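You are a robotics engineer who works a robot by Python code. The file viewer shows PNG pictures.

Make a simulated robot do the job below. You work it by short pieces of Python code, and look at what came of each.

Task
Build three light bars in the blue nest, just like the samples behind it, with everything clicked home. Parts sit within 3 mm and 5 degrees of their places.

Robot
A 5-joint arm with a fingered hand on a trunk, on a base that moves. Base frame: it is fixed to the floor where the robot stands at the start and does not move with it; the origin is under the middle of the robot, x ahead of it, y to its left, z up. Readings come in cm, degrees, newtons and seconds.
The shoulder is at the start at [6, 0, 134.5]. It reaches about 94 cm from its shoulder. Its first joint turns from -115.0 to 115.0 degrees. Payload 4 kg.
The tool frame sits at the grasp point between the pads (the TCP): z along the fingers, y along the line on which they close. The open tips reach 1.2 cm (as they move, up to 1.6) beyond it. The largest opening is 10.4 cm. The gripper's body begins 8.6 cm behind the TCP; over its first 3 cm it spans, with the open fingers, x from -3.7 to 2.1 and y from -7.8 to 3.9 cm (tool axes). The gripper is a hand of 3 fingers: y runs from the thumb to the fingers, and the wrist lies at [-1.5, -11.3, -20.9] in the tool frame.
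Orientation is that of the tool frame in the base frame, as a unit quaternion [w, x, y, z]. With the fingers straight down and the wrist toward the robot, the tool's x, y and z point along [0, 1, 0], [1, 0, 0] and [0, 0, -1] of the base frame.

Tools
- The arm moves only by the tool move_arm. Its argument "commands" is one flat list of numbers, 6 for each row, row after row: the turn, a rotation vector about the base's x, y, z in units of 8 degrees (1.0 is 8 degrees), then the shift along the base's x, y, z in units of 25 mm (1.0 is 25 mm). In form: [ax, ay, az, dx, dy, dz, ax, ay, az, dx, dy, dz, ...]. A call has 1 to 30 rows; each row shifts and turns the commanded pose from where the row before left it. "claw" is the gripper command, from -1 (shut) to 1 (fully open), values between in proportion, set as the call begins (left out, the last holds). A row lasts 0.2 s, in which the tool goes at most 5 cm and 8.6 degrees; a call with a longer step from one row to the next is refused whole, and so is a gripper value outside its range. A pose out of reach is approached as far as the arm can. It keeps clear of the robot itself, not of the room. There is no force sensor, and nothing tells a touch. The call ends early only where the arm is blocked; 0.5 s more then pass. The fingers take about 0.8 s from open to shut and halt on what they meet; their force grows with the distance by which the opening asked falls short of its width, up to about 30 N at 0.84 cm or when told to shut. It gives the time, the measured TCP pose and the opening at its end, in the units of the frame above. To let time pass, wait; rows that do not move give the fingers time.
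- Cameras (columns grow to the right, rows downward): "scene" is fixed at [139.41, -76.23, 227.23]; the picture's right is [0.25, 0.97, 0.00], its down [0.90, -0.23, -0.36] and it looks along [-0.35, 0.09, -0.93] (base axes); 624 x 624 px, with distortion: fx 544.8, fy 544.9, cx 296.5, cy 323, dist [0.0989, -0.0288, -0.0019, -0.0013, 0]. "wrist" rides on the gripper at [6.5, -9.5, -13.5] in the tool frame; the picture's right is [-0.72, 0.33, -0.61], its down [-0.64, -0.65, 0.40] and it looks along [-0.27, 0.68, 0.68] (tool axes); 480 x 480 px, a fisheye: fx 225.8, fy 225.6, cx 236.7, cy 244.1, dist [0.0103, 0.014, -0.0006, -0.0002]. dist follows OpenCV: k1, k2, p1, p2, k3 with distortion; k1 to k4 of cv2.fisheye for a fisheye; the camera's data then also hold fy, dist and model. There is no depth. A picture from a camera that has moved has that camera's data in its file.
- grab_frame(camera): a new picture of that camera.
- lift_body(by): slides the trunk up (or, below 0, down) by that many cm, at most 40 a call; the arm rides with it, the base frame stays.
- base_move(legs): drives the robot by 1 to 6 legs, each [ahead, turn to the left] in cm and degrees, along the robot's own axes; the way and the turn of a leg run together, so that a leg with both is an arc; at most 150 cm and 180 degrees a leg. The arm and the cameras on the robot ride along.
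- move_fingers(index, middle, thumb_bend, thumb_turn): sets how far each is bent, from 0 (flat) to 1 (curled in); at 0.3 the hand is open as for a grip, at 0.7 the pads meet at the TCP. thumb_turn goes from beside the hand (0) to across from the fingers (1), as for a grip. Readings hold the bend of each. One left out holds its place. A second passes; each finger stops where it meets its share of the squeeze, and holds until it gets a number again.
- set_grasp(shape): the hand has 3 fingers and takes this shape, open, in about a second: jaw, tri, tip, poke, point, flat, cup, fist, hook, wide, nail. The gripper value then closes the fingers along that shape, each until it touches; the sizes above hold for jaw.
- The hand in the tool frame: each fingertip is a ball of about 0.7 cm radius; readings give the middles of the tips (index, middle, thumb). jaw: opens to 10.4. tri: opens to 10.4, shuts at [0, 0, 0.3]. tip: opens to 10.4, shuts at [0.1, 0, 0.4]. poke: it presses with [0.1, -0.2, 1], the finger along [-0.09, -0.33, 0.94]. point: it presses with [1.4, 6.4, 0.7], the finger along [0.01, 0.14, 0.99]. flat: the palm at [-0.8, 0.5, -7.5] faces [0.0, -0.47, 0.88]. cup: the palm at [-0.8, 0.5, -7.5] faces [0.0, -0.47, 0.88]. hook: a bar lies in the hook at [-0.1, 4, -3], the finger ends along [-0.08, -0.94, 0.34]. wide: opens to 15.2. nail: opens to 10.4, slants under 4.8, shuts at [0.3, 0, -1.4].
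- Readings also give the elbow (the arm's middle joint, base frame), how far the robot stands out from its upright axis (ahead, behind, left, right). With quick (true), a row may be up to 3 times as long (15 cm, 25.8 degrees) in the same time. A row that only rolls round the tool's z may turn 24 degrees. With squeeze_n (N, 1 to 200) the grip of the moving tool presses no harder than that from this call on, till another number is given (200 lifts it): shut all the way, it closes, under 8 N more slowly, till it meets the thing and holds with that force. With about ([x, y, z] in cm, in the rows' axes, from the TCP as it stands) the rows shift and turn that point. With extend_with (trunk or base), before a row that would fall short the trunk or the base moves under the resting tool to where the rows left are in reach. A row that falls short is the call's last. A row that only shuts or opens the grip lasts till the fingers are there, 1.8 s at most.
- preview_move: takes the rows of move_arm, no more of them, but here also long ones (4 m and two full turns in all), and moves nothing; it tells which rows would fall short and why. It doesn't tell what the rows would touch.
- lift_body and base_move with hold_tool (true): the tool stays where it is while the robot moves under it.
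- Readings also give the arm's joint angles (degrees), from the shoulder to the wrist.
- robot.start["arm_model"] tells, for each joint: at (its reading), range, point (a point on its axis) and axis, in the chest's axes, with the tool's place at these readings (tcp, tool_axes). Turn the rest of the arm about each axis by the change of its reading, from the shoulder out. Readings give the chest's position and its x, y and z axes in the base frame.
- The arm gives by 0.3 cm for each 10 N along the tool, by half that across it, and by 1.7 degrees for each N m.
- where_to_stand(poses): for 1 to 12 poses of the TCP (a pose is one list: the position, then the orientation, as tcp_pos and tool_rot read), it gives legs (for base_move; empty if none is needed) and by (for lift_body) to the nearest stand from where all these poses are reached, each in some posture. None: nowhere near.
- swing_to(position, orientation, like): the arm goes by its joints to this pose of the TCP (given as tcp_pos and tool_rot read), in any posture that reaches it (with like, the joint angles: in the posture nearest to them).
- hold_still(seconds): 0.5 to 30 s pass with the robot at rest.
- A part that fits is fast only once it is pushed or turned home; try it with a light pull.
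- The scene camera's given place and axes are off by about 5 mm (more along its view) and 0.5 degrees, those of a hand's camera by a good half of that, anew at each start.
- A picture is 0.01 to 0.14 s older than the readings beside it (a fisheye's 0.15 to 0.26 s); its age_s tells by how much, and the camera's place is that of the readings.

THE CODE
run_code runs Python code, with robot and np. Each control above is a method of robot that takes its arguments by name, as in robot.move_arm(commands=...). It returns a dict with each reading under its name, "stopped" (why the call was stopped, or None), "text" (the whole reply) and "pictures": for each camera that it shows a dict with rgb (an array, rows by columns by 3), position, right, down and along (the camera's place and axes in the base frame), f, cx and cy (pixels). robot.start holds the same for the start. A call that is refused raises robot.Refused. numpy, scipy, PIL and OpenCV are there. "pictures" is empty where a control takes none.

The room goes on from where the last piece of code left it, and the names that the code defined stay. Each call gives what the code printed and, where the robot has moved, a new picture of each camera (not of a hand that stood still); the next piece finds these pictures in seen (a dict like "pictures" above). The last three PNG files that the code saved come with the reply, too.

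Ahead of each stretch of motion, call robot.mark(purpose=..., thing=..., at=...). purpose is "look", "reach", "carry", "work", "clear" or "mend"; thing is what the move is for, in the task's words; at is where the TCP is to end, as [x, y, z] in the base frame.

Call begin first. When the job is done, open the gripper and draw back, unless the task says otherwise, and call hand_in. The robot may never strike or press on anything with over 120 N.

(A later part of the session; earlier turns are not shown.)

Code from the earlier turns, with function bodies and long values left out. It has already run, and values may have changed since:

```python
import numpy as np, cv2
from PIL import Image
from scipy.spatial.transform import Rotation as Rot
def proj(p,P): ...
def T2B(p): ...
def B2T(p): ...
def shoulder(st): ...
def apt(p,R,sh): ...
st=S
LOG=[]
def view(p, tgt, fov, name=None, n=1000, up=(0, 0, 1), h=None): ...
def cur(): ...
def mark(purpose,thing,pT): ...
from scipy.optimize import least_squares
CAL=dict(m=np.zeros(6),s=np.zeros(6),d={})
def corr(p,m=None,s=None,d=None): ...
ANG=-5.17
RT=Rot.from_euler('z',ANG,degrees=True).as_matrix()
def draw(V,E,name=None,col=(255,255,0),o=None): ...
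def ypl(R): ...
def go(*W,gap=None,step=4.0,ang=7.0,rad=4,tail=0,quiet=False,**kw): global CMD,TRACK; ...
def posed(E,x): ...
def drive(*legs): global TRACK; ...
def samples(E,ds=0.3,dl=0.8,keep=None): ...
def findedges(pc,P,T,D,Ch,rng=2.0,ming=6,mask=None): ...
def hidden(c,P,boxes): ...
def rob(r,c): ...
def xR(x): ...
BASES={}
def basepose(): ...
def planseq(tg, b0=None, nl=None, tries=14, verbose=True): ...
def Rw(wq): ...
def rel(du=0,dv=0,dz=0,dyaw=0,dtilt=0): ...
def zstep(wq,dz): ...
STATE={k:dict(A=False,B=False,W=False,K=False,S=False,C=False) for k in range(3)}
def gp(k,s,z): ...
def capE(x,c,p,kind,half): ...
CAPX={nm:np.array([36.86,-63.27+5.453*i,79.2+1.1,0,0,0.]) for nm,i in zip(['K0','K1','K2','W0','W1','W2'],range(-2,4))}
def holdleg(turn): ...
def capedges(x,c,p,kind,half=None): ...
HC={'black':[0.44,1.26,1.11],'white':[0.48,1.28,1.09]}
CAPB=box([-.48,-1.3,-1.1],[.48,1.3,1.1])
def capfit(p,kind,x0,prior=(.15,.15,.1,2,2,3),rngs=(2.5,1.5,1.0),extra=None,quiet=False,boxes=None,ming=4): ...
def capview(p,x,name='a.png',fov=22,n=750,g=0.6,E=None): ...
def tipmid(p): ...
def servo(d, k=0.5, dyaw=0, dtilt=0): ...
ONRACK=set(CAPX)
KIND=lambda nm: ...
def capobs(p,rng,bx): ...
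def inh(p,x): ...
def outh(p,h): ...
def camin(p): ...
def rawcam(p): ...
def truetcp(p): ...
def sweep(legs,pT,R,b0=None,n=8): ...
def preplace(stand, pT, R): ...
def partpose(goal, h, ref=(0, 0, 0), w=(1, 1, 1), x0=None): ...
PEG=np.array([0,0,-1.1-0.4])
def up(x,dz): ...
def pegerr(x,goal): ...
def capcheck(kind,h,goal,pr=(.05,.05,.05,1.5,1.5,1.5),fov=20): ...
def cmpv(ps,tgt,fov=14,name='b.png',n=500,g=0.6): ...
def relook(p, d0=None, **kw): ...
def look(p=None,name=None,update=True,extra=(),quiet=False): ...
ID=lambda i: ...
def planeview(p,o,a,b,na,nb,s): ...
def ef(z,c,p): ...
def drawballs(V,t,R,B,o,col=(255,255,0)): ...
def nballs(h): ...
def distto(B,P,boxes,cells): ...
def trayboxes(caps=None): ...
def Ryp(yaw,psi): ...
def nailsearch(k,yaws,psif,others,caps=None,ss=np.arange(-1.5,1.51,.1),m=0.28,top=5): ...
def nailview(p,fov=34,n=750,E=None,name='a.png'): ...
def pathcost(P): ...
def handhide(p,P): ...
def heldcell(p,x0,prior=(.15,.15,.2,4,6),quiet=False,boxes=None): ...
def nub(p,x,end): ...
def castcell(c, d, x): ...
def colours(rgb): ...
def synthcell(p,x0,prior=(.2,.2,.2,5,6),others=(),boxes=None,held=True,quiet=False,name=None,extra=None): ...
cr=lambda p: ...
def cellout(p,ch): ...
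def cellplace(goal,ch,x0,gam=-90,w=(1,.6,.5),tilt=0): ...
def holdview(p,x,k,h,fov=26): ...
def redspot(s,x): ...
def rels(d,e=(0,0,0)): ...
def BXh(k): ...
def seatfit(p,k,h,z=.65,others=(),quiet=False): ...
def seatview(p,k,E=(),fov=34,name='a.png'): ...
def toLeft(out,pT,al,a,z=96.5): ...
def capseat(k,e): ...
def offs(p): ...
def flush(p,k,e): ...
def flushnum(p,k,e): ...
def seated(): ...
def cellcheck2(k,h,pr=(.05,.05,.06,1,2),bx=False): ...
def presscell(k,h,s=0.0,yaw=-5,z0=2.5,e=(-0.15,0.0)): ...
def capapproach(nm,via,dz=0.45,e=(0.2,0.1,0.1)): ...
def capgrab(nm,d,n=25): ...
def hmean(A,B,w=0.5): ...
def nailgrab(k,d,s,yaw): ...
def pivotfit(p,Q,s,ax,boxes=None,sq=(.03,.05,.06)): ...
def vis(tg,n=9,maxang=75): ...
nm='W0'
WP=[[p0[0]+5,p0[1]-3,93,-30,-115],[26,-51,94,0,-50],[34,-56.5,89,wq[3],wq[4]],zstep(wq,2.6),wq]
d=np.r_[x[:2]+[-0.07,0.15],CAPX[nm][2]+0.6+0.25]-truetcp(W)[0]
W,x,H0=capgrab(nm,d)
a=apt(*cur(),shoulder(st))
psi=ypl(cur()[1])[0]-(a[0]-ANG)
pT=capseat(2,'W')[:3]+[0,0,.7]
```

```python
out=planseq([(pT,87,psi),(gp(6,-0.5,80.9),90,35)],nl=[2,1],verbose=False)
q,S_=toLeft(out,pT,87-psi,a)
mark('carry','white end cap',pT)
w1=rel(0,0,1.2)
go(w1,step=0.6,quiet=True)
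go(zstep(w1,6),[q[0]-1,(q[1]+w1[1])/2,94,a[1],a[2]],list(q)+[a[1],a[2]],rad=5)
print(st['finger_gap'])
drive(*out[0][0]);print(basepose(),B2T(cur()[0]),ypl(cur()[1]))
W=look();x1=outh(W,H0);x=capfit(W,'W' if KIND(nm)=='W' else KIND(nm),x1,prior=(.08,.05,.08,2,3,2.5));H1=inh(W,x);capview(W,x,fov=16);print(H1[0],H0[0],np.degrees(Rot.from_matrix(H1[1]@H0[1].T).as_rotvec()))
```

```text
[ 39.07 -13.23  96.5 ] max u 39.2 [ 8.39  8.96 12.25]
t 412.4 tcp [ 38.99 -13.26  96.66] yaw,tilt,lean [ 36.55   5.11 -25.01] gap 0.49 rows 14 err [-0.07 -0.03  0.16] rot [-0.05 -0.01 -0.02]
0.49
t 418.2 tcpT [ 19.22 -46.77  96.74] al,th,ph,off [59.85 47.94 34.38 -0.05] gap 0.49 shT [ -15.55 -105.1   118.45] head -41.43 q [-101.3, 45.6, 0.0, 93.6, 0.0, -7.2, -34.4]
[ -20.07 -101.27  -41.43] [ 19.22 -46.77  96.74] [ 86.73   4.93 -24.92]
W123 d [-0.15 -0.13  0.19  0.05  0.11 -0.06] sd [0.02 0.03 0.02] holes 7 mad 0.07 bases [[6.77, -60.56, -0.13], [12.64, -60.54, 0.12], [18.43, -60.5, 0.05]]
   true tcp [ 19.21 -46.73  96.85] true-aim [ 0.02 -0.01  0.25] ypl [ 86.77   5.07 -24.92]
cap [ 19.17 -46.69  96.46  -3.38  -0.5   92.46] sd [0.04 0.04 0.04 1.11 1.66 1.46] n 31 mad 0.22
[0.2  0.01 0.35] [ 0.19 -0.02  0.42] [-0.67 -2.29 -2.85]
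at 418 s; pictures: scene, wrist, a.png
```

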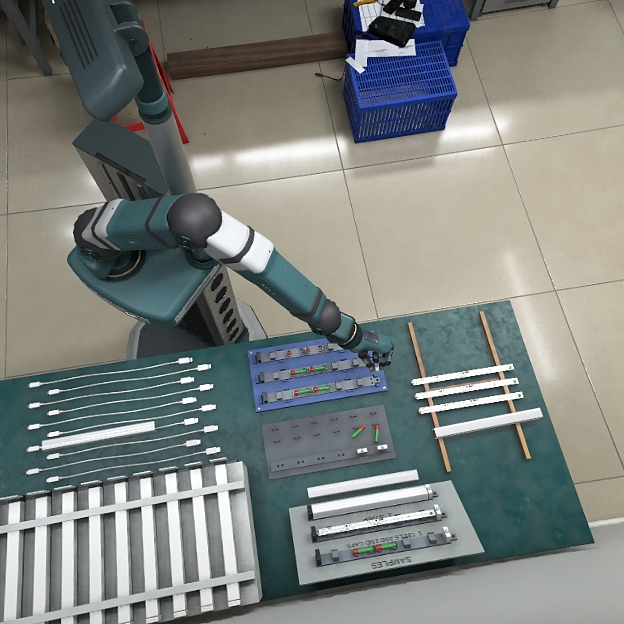

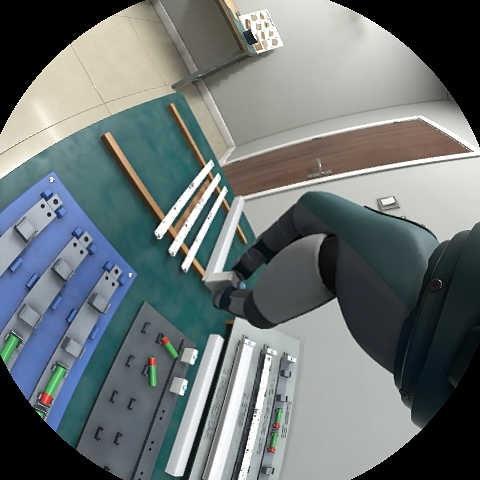

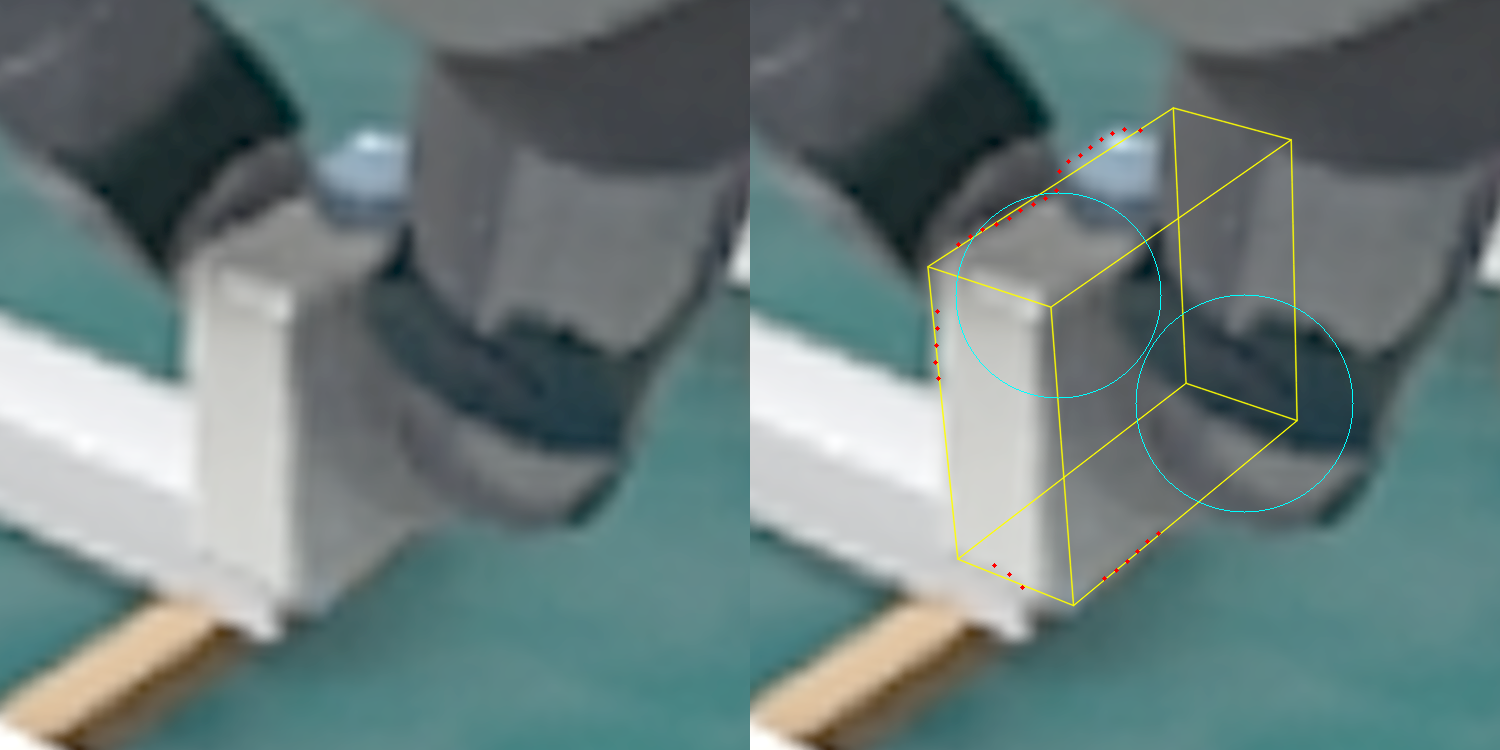

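```python
H1=hmean(H0,H1,0.25);k=2
wq=partpose(up(capseat(k,'W'),0.95),H1,PEG);print(np.round(wq,2),partpose.err,ypl(RT@Rw(wq)))
go(zstep(wq,3.5),wq,tail=2,rad=2,step=3.5)
STATE[k]['W']=True
W,x,e=capcheck('W',H1,lambda:capseat(k,'W'),pr=(.07,.07,.07,2,2.5,2.5))
```

```text
[ 18.43 -45.61  81.99  48.89  32.57] [0.11 0.19 0.23] [ 86.42   6.4  -24.09]
t 419.8 tcp [ 18.66 -45.64  82.07] yaw,tilt,lean [ 86.54   6.33 -24.35] gap 0.49 rows 8 err [ 0.23 -0.03  0.08] rot [-0.08 -0.26  0.09]
W124 d [-0.01  0.04 -0.01 -0.1  -0.   -0.04] sd [0.01 0.02 0.01] holes 6 mad 0.13 bases [[6.8, -60.59, -0.14], [12.65, -60.55, 0.16], [18.41, -60.58, 0.11]]
   true tcp [ 18.74 -45.55  82.1 ] true-aim [0.31 0.06 0.12] ypl [ 86.39   6.24 -24.3 ]
Traceback (most recent call last):
  File "code110", line 3, in capcheck
    W=look();x1=outh(W,h);x=capfit(W,kind,x1,prior=pr);g=goal() if callable(goal) else goal
                            ~~~~~~^^^^^^^^^^^^^^^^^^^^
  File "code101", line 9, in capfit
    P,T,D,Ch,K=samples(ef(x),ds=0.12);q,n,ok=findedges(pc,P,T,D,Ch,rng,ming,np.ones((480,480),bool));ok&=~handhide(p,P)
                       ~~^^^
  File "code101", line 7, in <lambda>
    ef=lambda x:capedges(x,c,p,kind)
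                ~~~~~~~~^^^^^^^^^^^^
  File "code100", line 10, in capedges
    E=boxedges(x,half or HC[kind],c,kind);return [(e[0],e[1],e[2],e[3],e[4] and e[5]=='sil') for e in E]
                         ~~^^^^^^
KeyError: 'W'
at 420 s; pictures: scene, wrist
```

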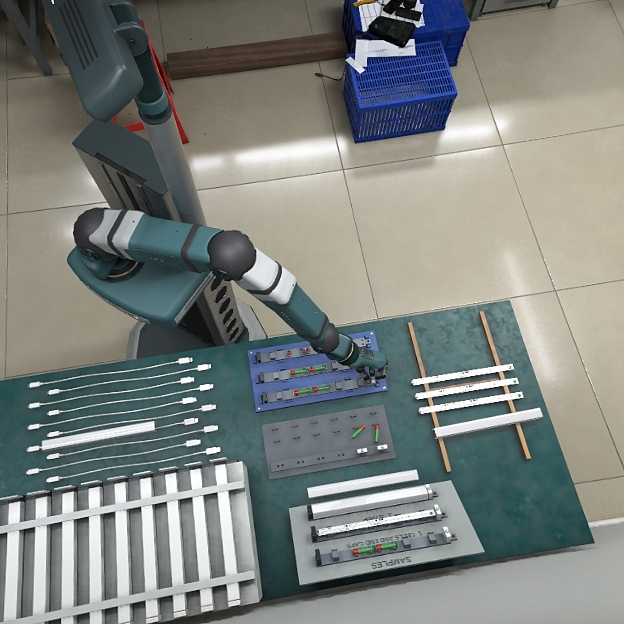

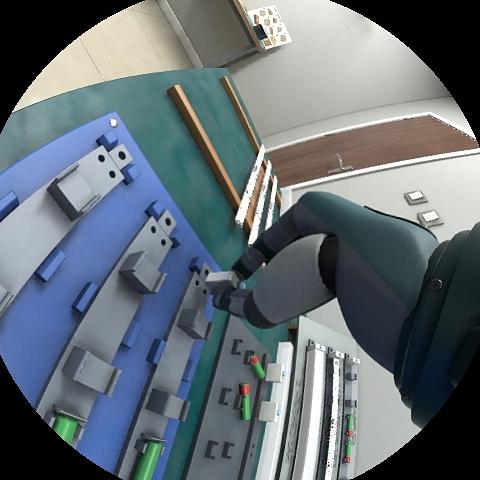

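```python
KW=KIND('W0');print(KW,HC)
W,x,e=capcheck(KW,H1,lambda:capseat(k,'W'),pr=(.07,.07,.07,2,2.5,2.5),fov=18)
```

```text
white {'black': [0.44, 1.26, 1.11], 'white': [0.48, 1.28, 1.09]}
W125 d [-0.    0.06 -0.03 -0.13 -0.05 -0.07] sd [0.01 0.02 0.01] holes 6 mad 0.13 bases [[6.81, -60.59, -0.15], [12.65, -60.55, 0.16], [18.41, -60.56, 0.13]]
   true tcp [ 18.75 -45.53  82.09] true-aim [0.32 0.09 0.11] ypl [ 86.37   6.21 -24.34]
cap [ 18.68 -45.43  81.67   0.42  -1.91  93.47] sd [0.04 0.04 0.04 1.08 1.7  1.42] n 35 mad 0.22
peg err [0.31 0.21 0.68] rot [ 1.47 -0.94  3.38] moved in hand [ 0.06  0.07 -0.05] gap 0.49
at 420 s; pictures: scene, wrist, a.png
```

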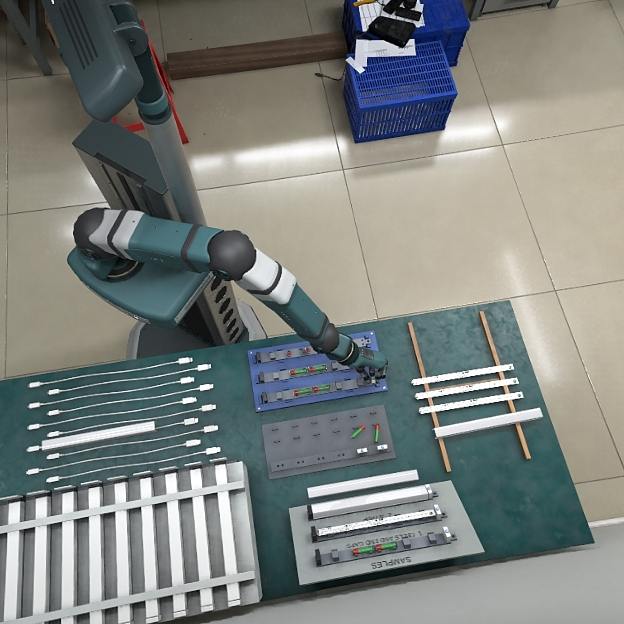

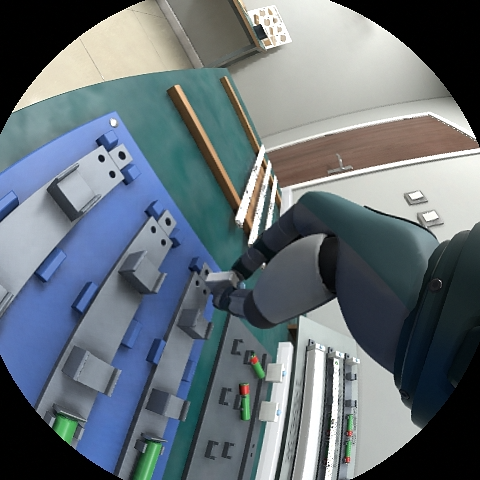

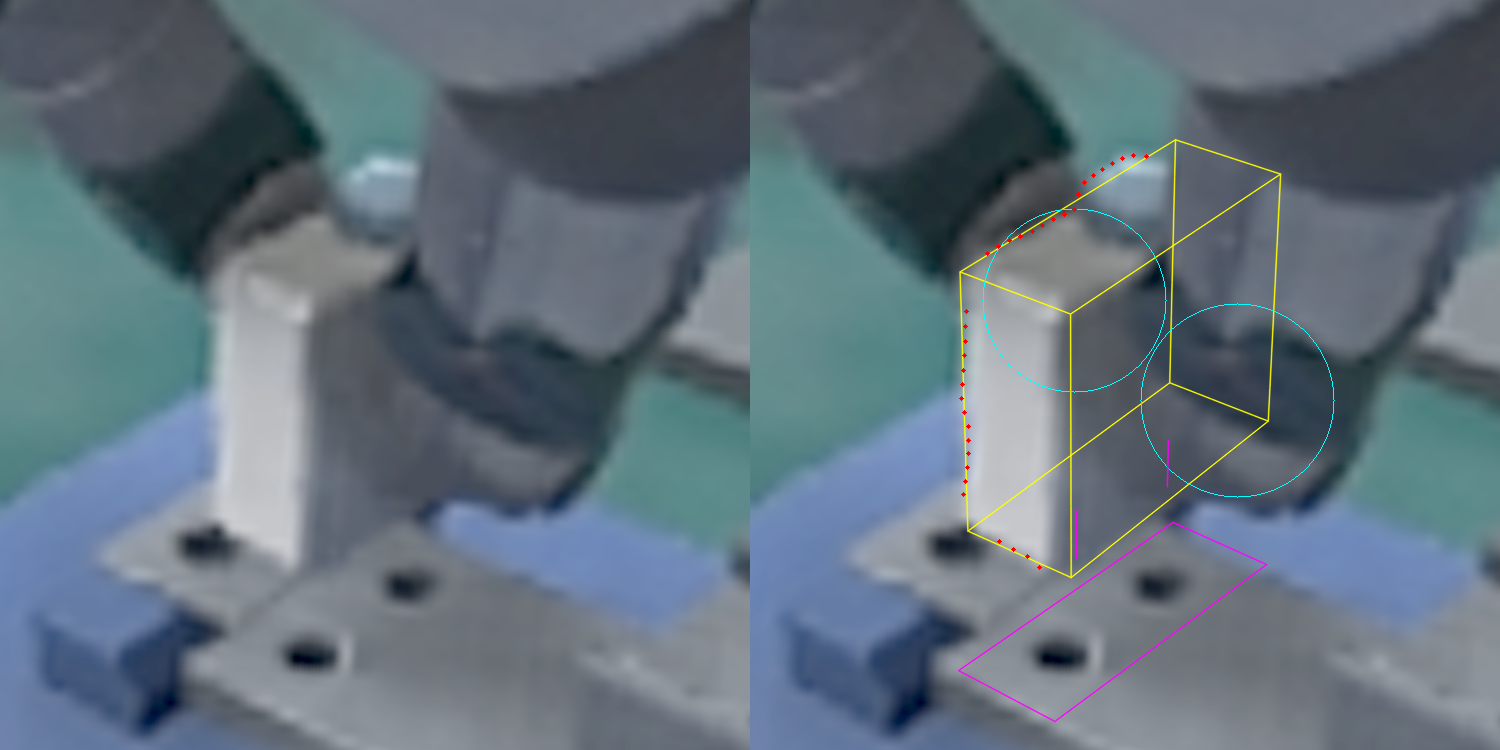

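```python
def capfit(p,kind,x0,prior=(.15,.15,.1,2,2,3),rngs=(2.5,1.5,1.0),extra=None,quiet=False,boxes=None,ming=4):
    x=np.array(x0,float);x0=x.copy();pr=np.array(prior,float);pc=corr(p);c=B2T(pc['position'])
    ef=lambda x:capedges(x,c,p,kind)
    for rng in rngs:
        P,T,D,Ch,K=samples(ef(x),ds=0.12);q,n,ok=findedges(pc,P,T,D,Ch,rng,ming,np.ones((480,480),bool));ok&=~handhide(p,P)
        if boxes is not None: ok&=~hidden(c,P,boxes)
        M=(P-x[:3])@xR(x)
        if kind=='white':
            dc=x[:3]+xR(x)@[0,0,1.2];r=P-c;r/=np.linalg.norm(r,axis=1)[:,None];ok&=np.linalg.norm(np.cross(r,dc-c),axis=1)>0.56
        def res(z): return np.r_[rob(((proj(pc,T2B(M@xR(z).T+z[:3]))-q)*n).sum(1)[ok],0.4*rng)/0.4,(z-x0)/pr,extra(z) if extra else []]
        s=least_squares(res,x);x=s.x
    sd=np.sqrt(np.diag(np.linalg.pinv(s.jac.T@s.jac)))
    if not quiet: print('cap',x,'sd',sd,'n',ok.sum(),'mad %.2f'%(np.median(abs(s.fun[:ok.sum()]))*0.4))
    p['cappts']=q[ok];return x
P0=ID('W122');x0=capfit(P0,'white',CAPX['W0'],prior=(.05,.04,.05,1,2,2),rngs=(3,2,1.5,1));H0=inh(P0,x0);print(H0[0])
x=capfit(W,'white',outh(W,H0),prior=(.06,.06,.06,2,2.5,2.5));print(inh(W,x)[0],pegerr(x,capseat(k,'W')),pegerr(outh(W,H0),capseat(k,'W')))
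def toolviews(ps,h,fov=16,n=600,name='b.png',g=0.7):
    ims=[]
    for p in ps:
        t,R=truetcp(p);V=view(corr(p),t+R@h[0],fov,n=n,up=RT@(R@h[1])[:,2]);o=((V['rgb']/255.)**g*255).astype(np.uint8);ims.append(o)
        o2=o.copy();draw(V,posed(CAPB,outh(p,h)),o=o2);ims[-1]=np.vstack([o,o2])
    Image.fromarray(np.hstack(ims)).save(name)
toolviews([P0,ID('W123'),W],H0)
```

```text
cap [ 36.81 -57.86  80.31   0.11   0.5    1.29] sd [0.03 0.03 0.03 0.79 0.95 1.39] n 34 mad 0.08
[ 0.18 -0.03  0.43]
cap [ 18.72 -45.47  81.62   1.63   0.16  87.99] sd [0.04 0.04 0.03 0.99 1.72 1.97] n 25 mad 0.14
[0.23 0.   0.42] (array([0.3 , 0.15, 0.63]), array([ 0.94,  1.15, -2.11])) (array([0.36, 0.1 , 0.63]), array([ 0.55,  0.67, -2.24]))
at 420 s; pictures: b.png
```

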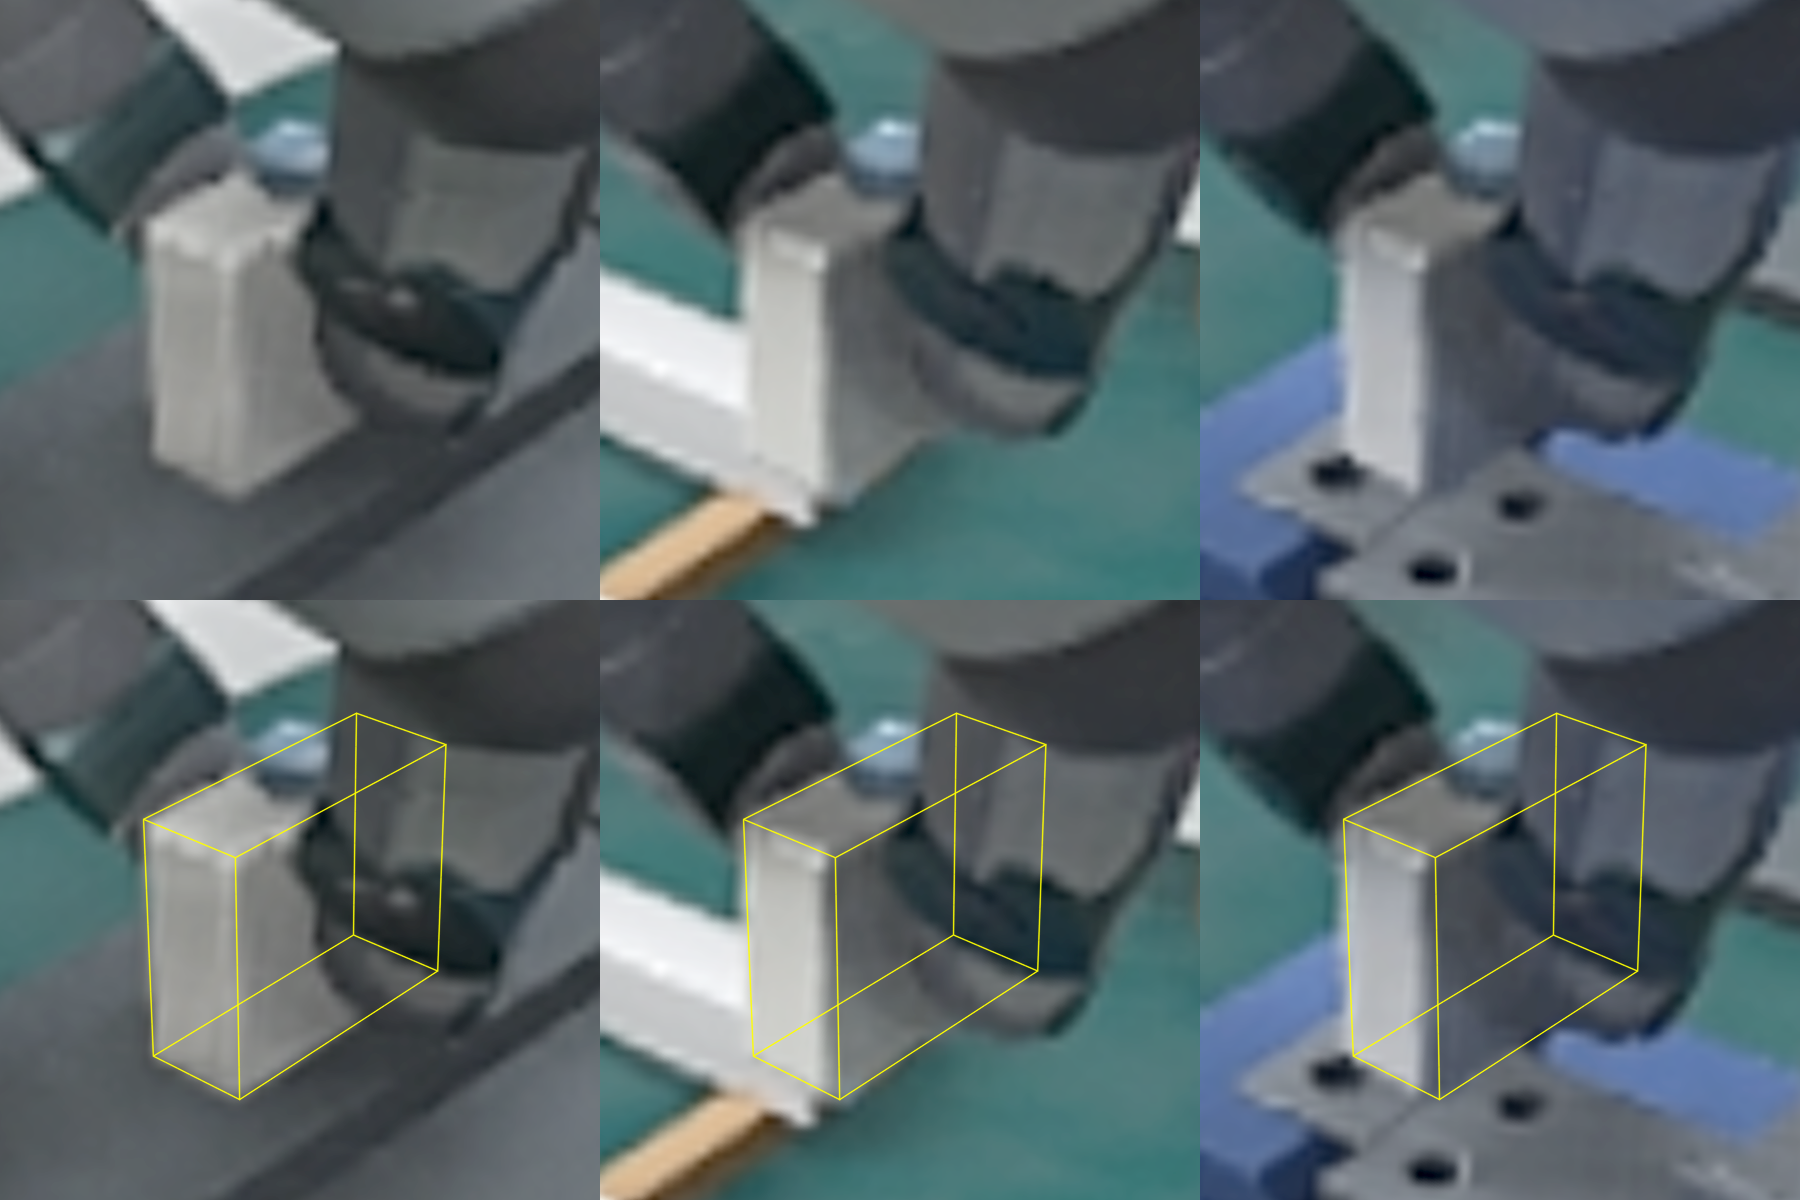

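```python
H1=hmean(H0,inh(W,x),0.7)
go(servo([-0.31,-0.14,-0.48],dyaw=1.0),tail=2)
W,x,e=capcheck('white',H1,lambda:capseat(k,'W'),pr=(.04,.04,.04,1.5,1.5,1.5),fov=18);print(pegerr(outh(W,H1),capseat(k,'W')))
```

```text
t 420.5 tcp [ 18.41 -45.76  81.76] yaw,tilt,lean [ 87.39   6.33 -25.1 ] gap 0.49 rows 3 err [0.17 0.01 0.22] rot [-0.07 -0.06 -0.04]
W126 d [-0.06  0.03  0.01 -0.07 -0.03 -0.13] sd [0.01 0.01 0.01] holes 6 mad 0.12 bases [[6.81, -60.59, -0.17], [12.65, -60.55, 0.18], [18.41, -60.55, 0.19]]
   true tcp [ 18.44 -45.64  81.63] true-aim [0.2  0.13 0.09] ypl [ 87.19   6.17 -25.07]
cap [ 18.41 -45.59  81.16   0.93  -0.04  88.57] sd [0.03 0.03 0.02 0.88 1.15 1.27] n 32 mad 0.11
peg err [0.02 0.01 0.17] rot [ 0.62  0.57 -1.57] moved in hand [ 0.02  0.01 -0.  ] gap 0.49
(array([0.05, 0.01, 0.17]), array([ 0.75,  0.29, -1.45]))
at 421 s; pictures: scene, wrist, a.png
```

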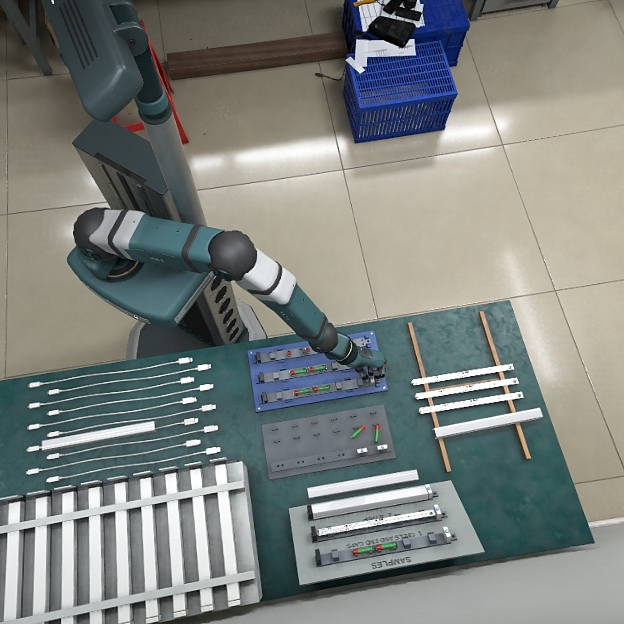

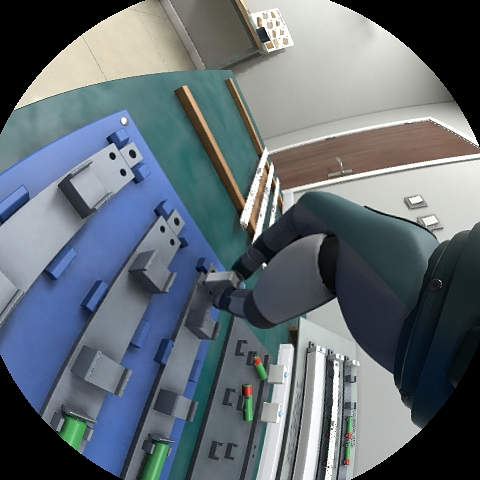

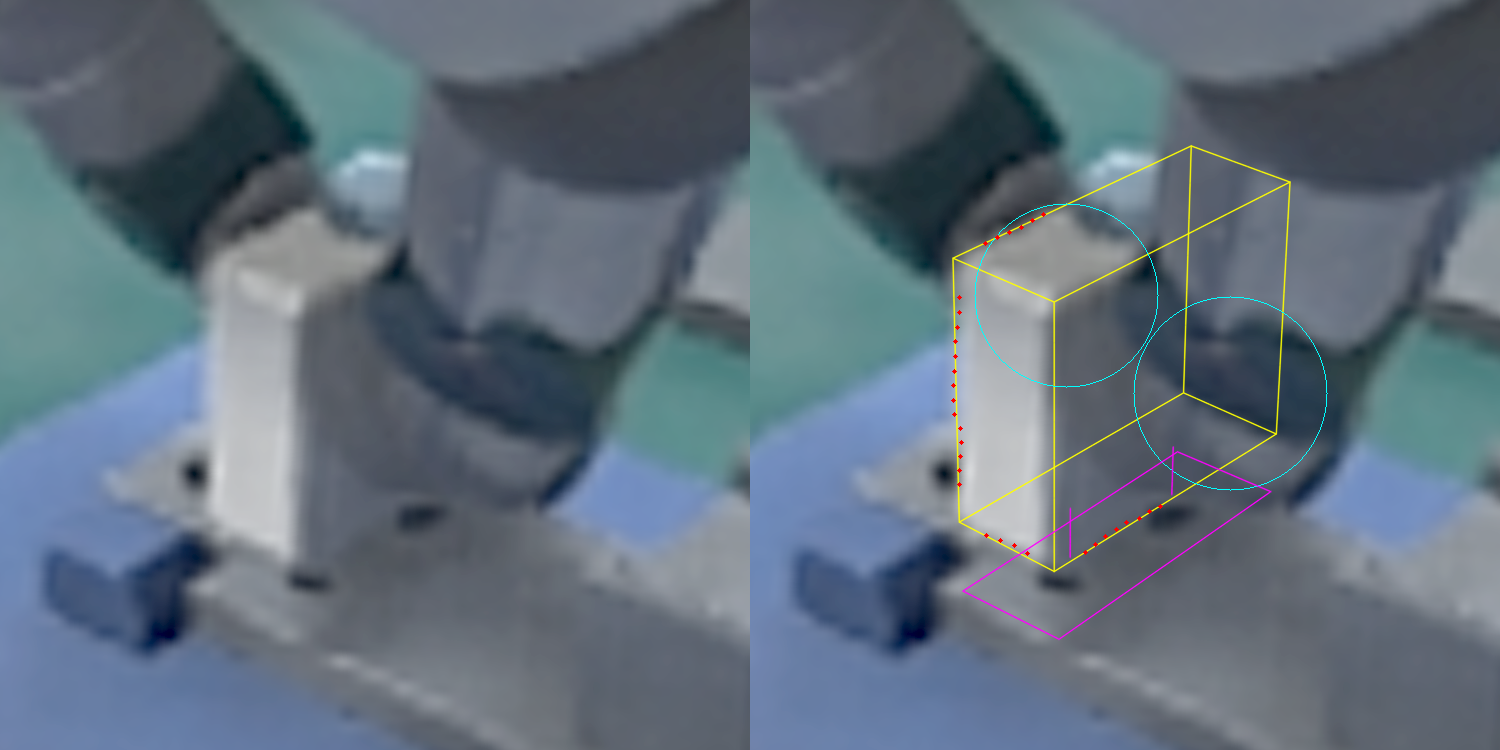

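```python
go(rel(-0.03,0,-0.55),step=0.3,tail=1)
W,x,e=capcheck('white',H1,lambda:capseat(k,'W'),pr=(.04,.04,.06,1.5,1.5,1.5),fov=18);print(pegerr(outh(W,H1),capseat(k,'W')))
```

```text
t 421.4 tcp [ 18.27 -45.66  81.43] yaw,tilt,lean [ 87.45   6.56 -25.2 ] gap 0.49 rows 4 err [0.06 0.11 0.44] rot [ 0.15 -0.2   0.01]
W127 d [-0.12  0.05  0.04 -0.21 -0.02 -0.15] sd [0.01 0.02 0.01] holes 6 mad 0.13 bases [[6.82, -60.59, -0.15], [12.65, -60.55, 0.19], [18.41, -60.55, 0.19]]
   true tcp [ 18.32 -45.6   81.39] true-aim [0.11 0.17 0.4 ] ypl [ 87.32   6.36 -25.14]
cap [ 18.31 -45.56  80.97   1.11   1.04  88.13] sd [0.03 0.03 0.03 0.9  1.21 1.3 ] n 33 mad 0.15
peg err [-0.09  0.03 -0.02] rot [ 0.04  1.38 -2.04] moved in hand [-0.03 -0.   -0.04] gap 0.49
(array([-0.07,  0.06, -0.07]), array([ 0.94,  0.22, -1.35]))
at 421 s; pictures: scene, wrist, a.png
```

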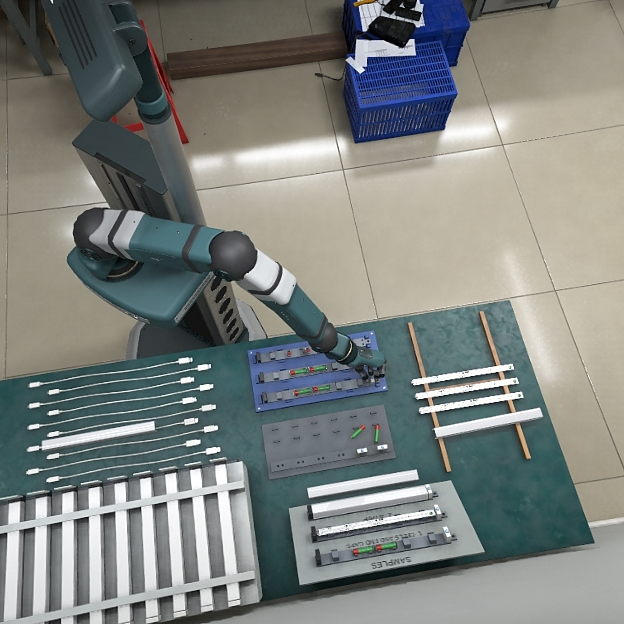

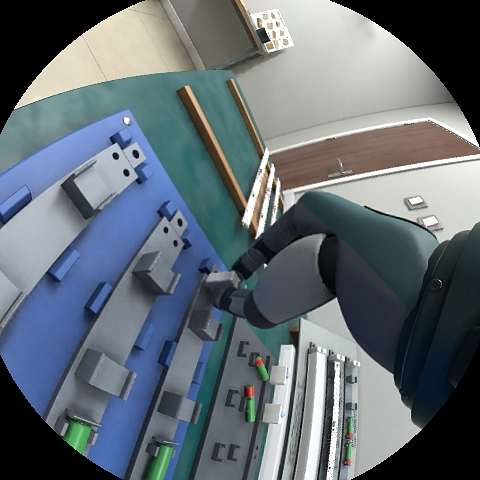

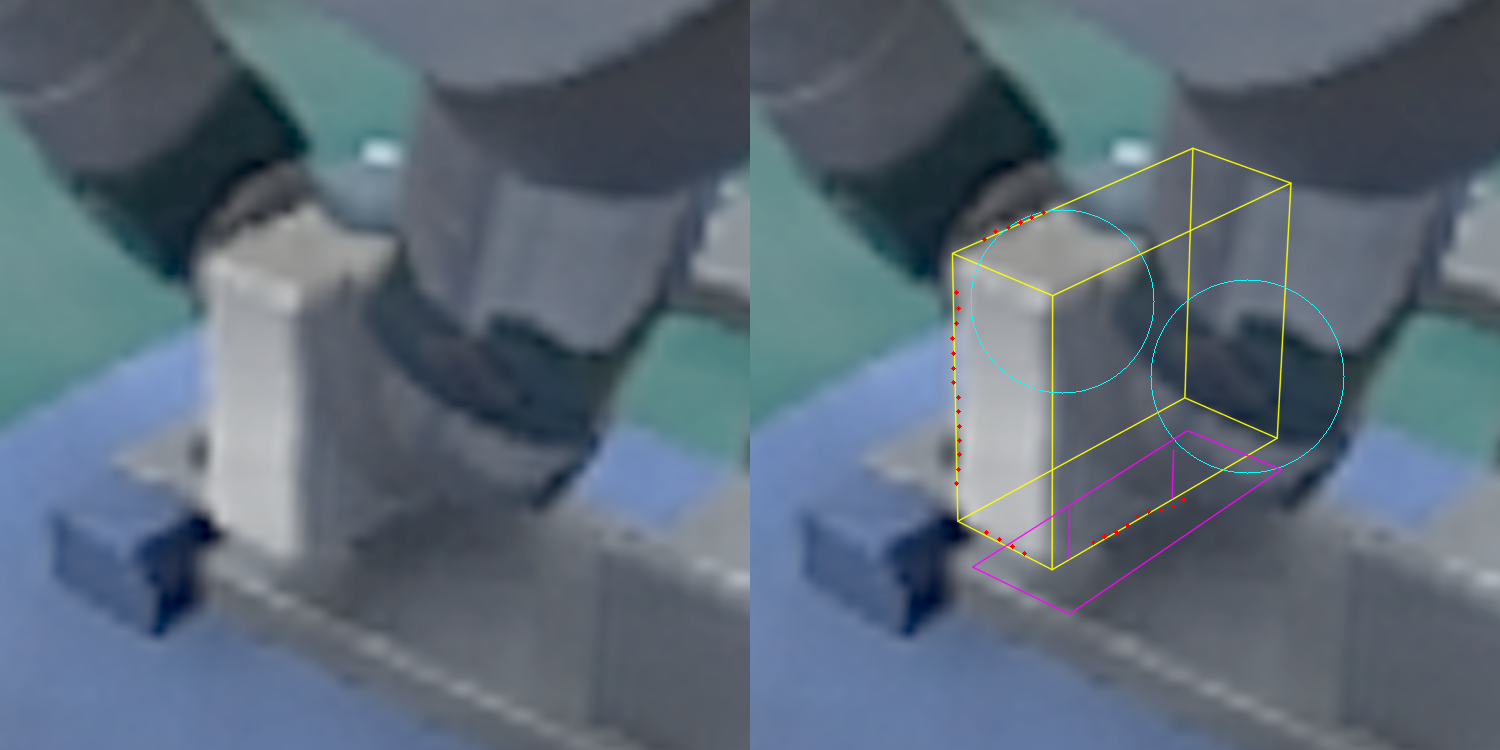

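```python
for p in LOG:
    if not p['id'].startswith('W') or p['id'] not in CAL['d']: continue
    t,R=truetcp(p)
    if abs(t[1]+75.5)<0.6 and t[2]<82.6 and t[0]<20 and p['st']['finger_gap']<1:
        kk=int(np.argmin([abs(t[0]-BASES[j][0]) for j in range(3)]));g=capseat(kk,'K')
        x0=g.copy();x0[2]=tipmid(p)[2]-0.3
        xx=capfit(p,'black',x0,prior=(.1,.1,.3,2,2,3),rngs=(3,2,1.2),quiet=True);e_=pegerr(xx,g)
        print(p['id'],round(p['st']['clock']),kk,'tcp-seat',t-g[:3],'peg',e_[0],e_[1],p['st']['fingertips'][2])
print(st['fingertips'],ID('W126')['st']['fingertips'])
```

```text
W54 148 2 tcp-seat [ 0.09 -0.31  1.62] peg [ 0.12 -0.08  0.63] [ 0.33 -0.02  1.05] [0.04, -1.06, 0.15]
W55 149 2 tcp-seat [ 0.01 -0.07  1.16] peg [0.02 0.12 0.21] [ 1.51 -0.36 -0.47] [0.04, -1.06, 0.15]
W56 150 2 tcp-seat [ 0.07 -0.11  0.53] peg [-0.01 -0.   -0.37] [-0.13  0.73 -0.01] [0.04, -1.06, 0.15]
W57 151 2 tcp-seat [ 0.1  -0.1   0.47] peg [ 0.08 -0.01 -0.39] [-0.15 -0.45 -0.48] [0.04, -0.95, 0.15]
W58 152 2 tcp-seat [ 0.14 -0.1   0.63] peg [ 0.09  0.08 -0.31] [ 1.5  -0.06 -0.61] [0.15, -0.98, 0.18]
W59 156 2 tcp-seat [0.15 0.   0.85] peg [ 0.07  0.03 -0.33] [ 0.58 -0.96  0.72] [0.02, -1.05, 0.33]
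W60 158 2 tcp-seat [0.13 0.06 0.63] peg [ 0.08  0.09 -0.36] [ 1.91 -1.15  1.65] [-0.2, -1.0, 0.15]
W61 159 2 tcp-seat [ 0.1  -0.04  1.21] peg [0.05 0.01 0.03] [ 0.66 -0.39  1.57] [-0.08, -0.99, 0.23]
W84 229 1 tcp-seat [-0.33  0.02  1.43] peg [-0.12  0.09  0.34] [-0.19  0.5  -3.19] [0.11, -0.92, 0.23]
W85 231 1 tcp-seat [-0.24 -0.07  0.67] peg [ 0.02  0.1  -0.41] [ 1.9  -0.55 -0.88] [0.11, -0.92, 0.23]
W86 232 1 tcp-seat [-0.35 -0.13  0.37] peg [-0.07  0.04 -0.43] [ 0.72  0.26 -0.01] [-0.19, -0.87, 0.18]
W87 233 1 tcp-seat [-0.35 -0.12  0.97] peg [ 0.02  0.1  -0.08] [ 0.26 -1.87  0.2 ] [-0.01, -0.91, 0.19]
W103 300 0 tcp-seat [-0.12  0.    1.23] peg [0.02 0.07 0.3 ] [ 0.99 -0.47 -1.25] [-0.01, -1.07, 0.21]
W104 301 0 tcp-seat [-0.05  0.06  0.8 ] peg [ 0.1   0.11 -0.06] [ 1.19 -2.02 -1.7 ] [0.11, -0.98, 0.15]
W105 302 0 tcp-seat [-0.07  0.08  0.41] peg [ 0.01  0.09 -0.42] [ 1.29  0.14 -2.7 ] [0.11, -0.98, 0.15]
W106 303 0 tcp-seat [-0.12  0.05  0.27] peg [ 0.01  0.11 -0.42] [ 1.57 -0.04 -1.21] [-0.12, -0.97, 0.09]
W107 304 0 tcp-seat [-0.04  0.08  0.71] peg [ 0.09  0.15 -0.14] [ 1.96 -1.57 -1.19] [-0.04, -0.99, 0.21]
[[0.11, 0.69, 0.33], [-0.89, -0.2, -5.82], [-0.03, -1.08, 0.18]] [[0.11, 0.69, 0.33], [-0.89, -0.2, -5.82], [0.19, -1.05, 0.23]]
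at 421 s; pictures: none, as the robot has not moved
```

```python
go(rel(0.16,0.0,0.12),tail=2)
W,x,e=capcheck('white',H1,lambda:capseat(k,'W'),pr=(.04,.04,.06,1.5,1.5,1.5),fov=18);print(pegerr(outh(W,H1),capseat(k,'W')))
```

```text
t 422.1 tcp [ 18.39 -45.6   81.37] yaw,tilt,lean [ 87.43   6.43 -25.07] gap 0.49 rows 3 err [0.03 0.17 0.26] rot [0.04 0.15 0.02]
W128 d [ 0.   -0.03  0.01 -0.13 -0.15 -0.15] sd [0.01 0.01 0.01] holes 6 mad 0.13 bases [[6.81, -60.58, -0.16], [12.65, -60.55, 0.21], [18.42, -60.55, 0.22]]
   true tcp [ 18.36 -45.58  81.37] true-aim [-0.    0.19  0.26] ypl [ 87.31   6.38 -25.19]
cap [ 18.35 -45.53  80.96   0.7    0.67  88.47] sd [0.03 0.03 0.02 0.89 1.15 1.24] n 34 mad 0.13
peg err [-0.04  0.05 -0.03] rot [ 0.02  0.87 -1.72] moved in hand [-0.02  0.01 -0.06] gap 0.49
(array([-0.02,  0.07, -0.09]), array([ 0.95,  0.17, -1.39]))
at 422 s; pictures: scene, wrist, a.png
```

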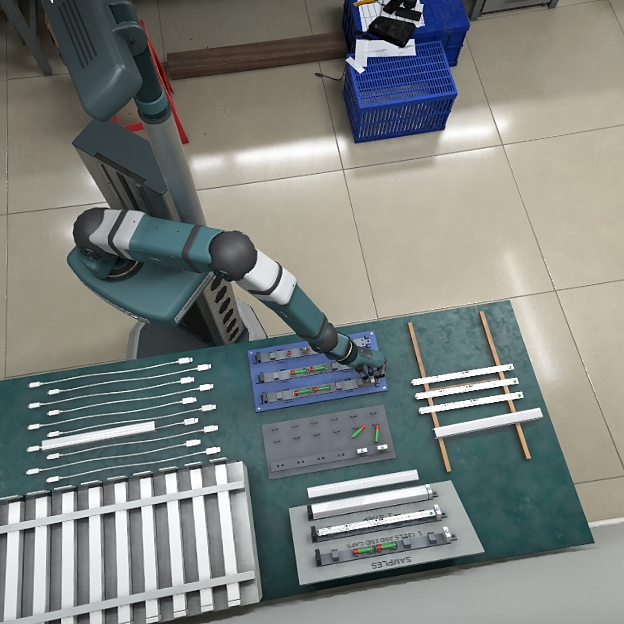

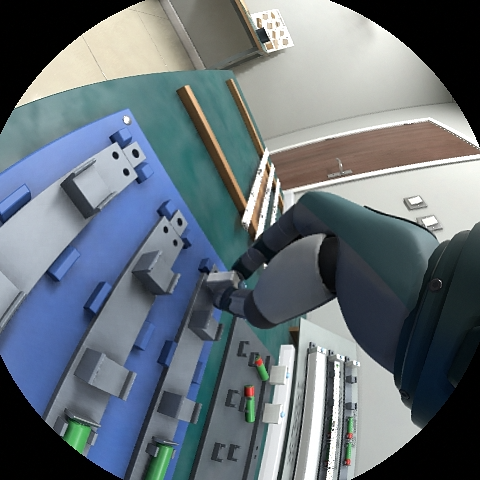

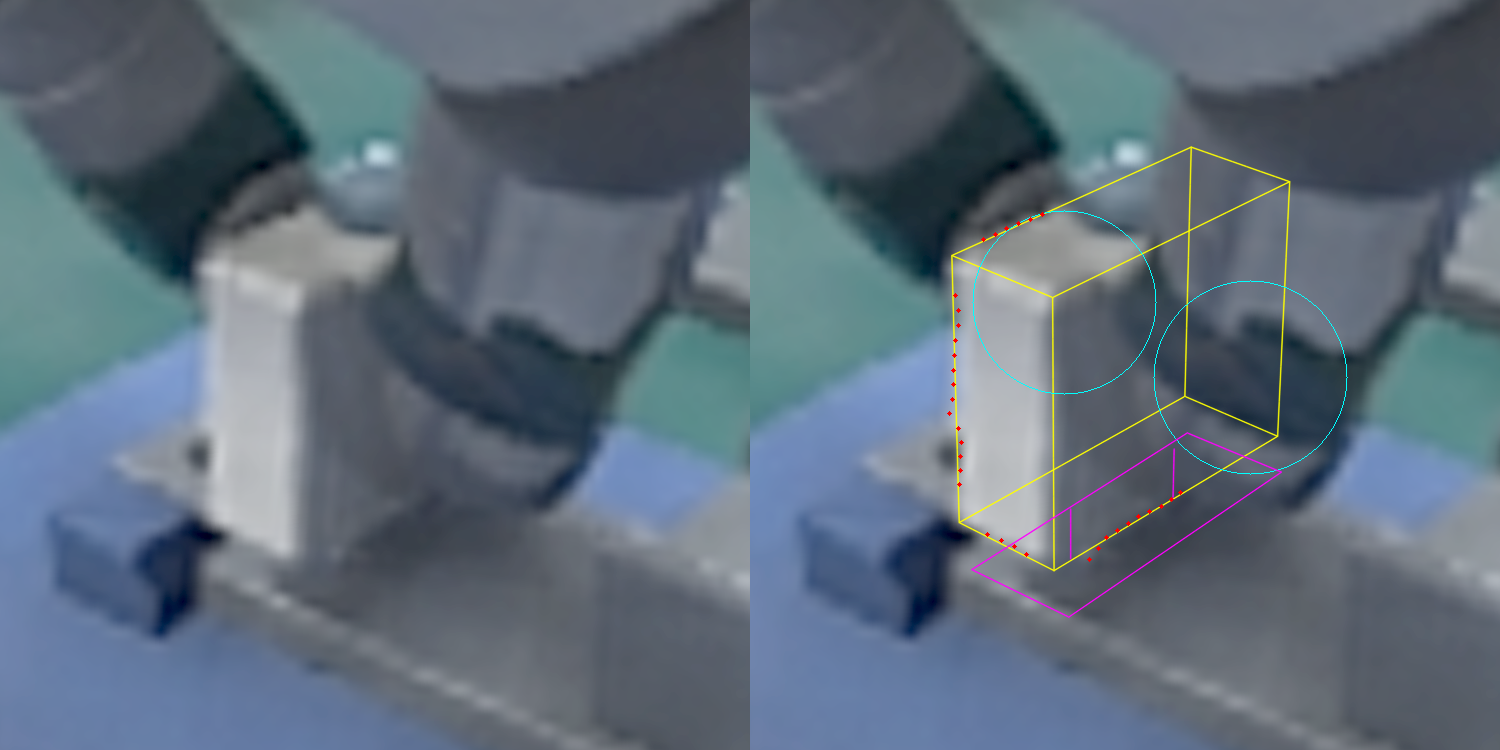

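```python
def holes(p,c,z,rad=0.33,s=60):
    # dark spots near the points c on the plane z
    out=[]
    for q in c:
        q=np.array([q[0],q[1],z]);im=planeview(p,q+[-.5,-.5,0],[1,0,0],[0,1,0],1.0,1.0,s).astype(float).mean(2)
        yy,xx=np.mgrid[:im.shape[0],:im.shape[1]];m=np.hypot(xx-s/2,yy-s/2)<rad*s*1.3
        bg=np.median(im[m]);w=np.clip(bg-im-0.35*(bg-im[m].min()),0,None)*m
        out.append(q[:2]+np.array([(w*xx).sum(),(w*yy).sum()])/w.sum()/s-0.5)
    return np.array(out)
g=capseat(2,'W');hc=[g[:2]+[-.6,0],g[:2]+[.6,0]]
for i in ('W71','W72','W75','W69','W120','W123','W124','W125','W126'):
    p=ID(i);h=holes(p,hc,79.43);print(i,(h-g[:2]).round(2).tolist(),(h.mean(0)-g[:2]).round(2))
ims=[]
for i in ('W71','W120','W125','W126','W128'):
    im=planeview(ID(i),[g[0]-1.8,g[1]+2.2,79.43],[1,0,0],[0,-1,0],3.6,4,105);im=((im/255.)**.7*255).astype(np.uint8)
    for s in(-.6,.6): cv2.circle(im,(int((1.8+s)*105),int(2.2*105)),int(.2*105),(255,255,0),1)
    ims.append(im)
Image.fromarray(np.hstack(ims)).save('b.png')
```

```text
W71 [[-0.49, -0.03], [0.72, -0.03]] [ 0.12 -0.03]
W72 [[-0.57, 0.05], [0.64, 0.06]] [0.04 0.05]
W75 [[-0.57, 0.06], [0.64, 0.06]] [0.03 0.06]
W69 [[-0.58, -0.03], [0.62, -0.02]] [ 0.02 -0.03]
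W120 [[-0.58, 0.07], [0.65, 0.05]] [0.04 0.06]
W123 [[-0.56, 0.05], [0.64, 0.05]] [0.04 0.05]
W124 [[-0.6, 0.03], [0.59, 0.04]] [-0.01  0.04]
W125 [[-0.61, 0.04], [0.59, 0.04]] [-0.01  0.04]
W126 [[-0.68, 0.03], [0.57, -0.04]] [-0.06 -0.01]
at 422 s; pictures: b.png
```

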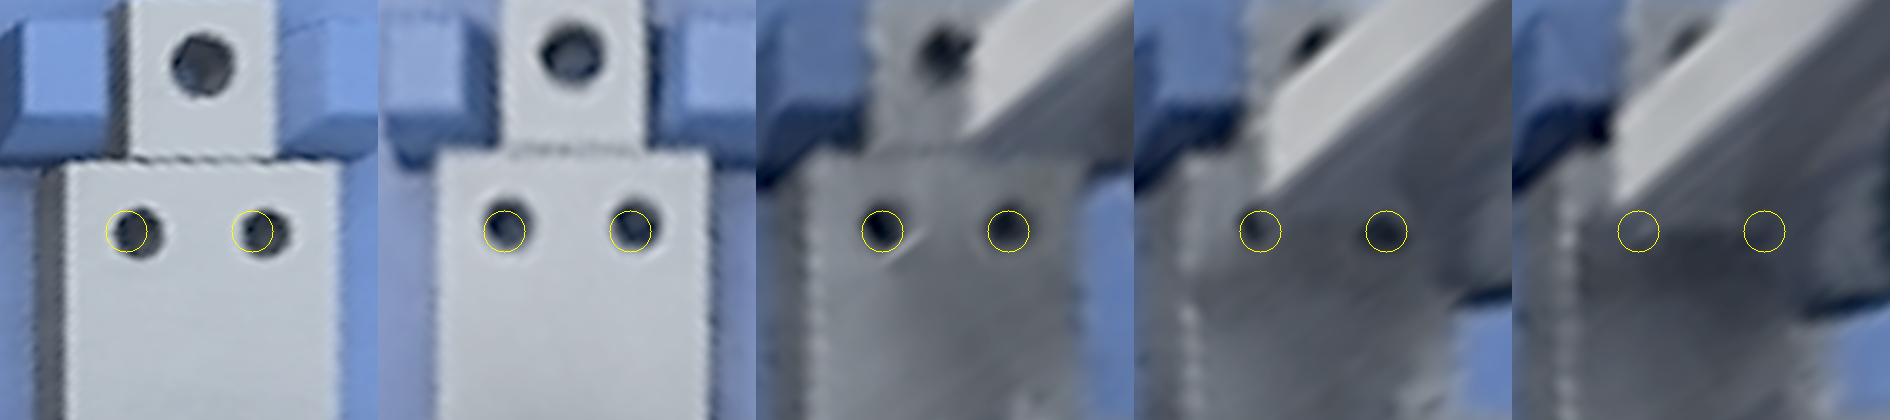

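```python
go(rel(0.12,0.0,0.04),tail=2)
W,x,e=capcheck('white',H1,lambda:capseat(k,'W'),pr=(.04,.04,.06,1.5,1.5,1.5),fov=18);print(pegerr(outh(W,H1),capseat(k,'W')))
```

```text
t 422.8 tcp [ 18.53 -45.75  81.19] yaw,tilt,lean [ 87.31   6.47 -25.2 ] gap 0.5 rows 3 err [0.04 0.02 0.04] rot [ 0.08  0.12 -0.1 ]
W129 d [-0.1  -0.03 -0.08 -0.12 -0.   -0.04] sd [0.01 0.01 0.01] holes 6 mad 0.13 bases [[6.82, -60.58, -0.17], [12.65, -60.54, 0.18], [18.43, -60.63, 0.21]]
   true tcp [ 18.56 -45.63  81.18] true-aim [0.07 0.14 0.03] ypl [ 87.2    6.23 -25.22]
cap [ 18.53 -45.56  80.72   1.85  -0.17  88.12] sd [0.03 0.03 0.03 0.92 1.15 1.25] n 33 mad 0.12
peg err [ 0.14  0.09 -0.27] rot [ 1.28  1.08 -2.08] moved in hand [ 0.01  0.02 -0.02] gap 0.5
(array([ 0.18,  0.06, -0.29]), array([ 0.81,  0.14, -1.51]))
at 423 s; pictures: scene, wrist, a.png
```

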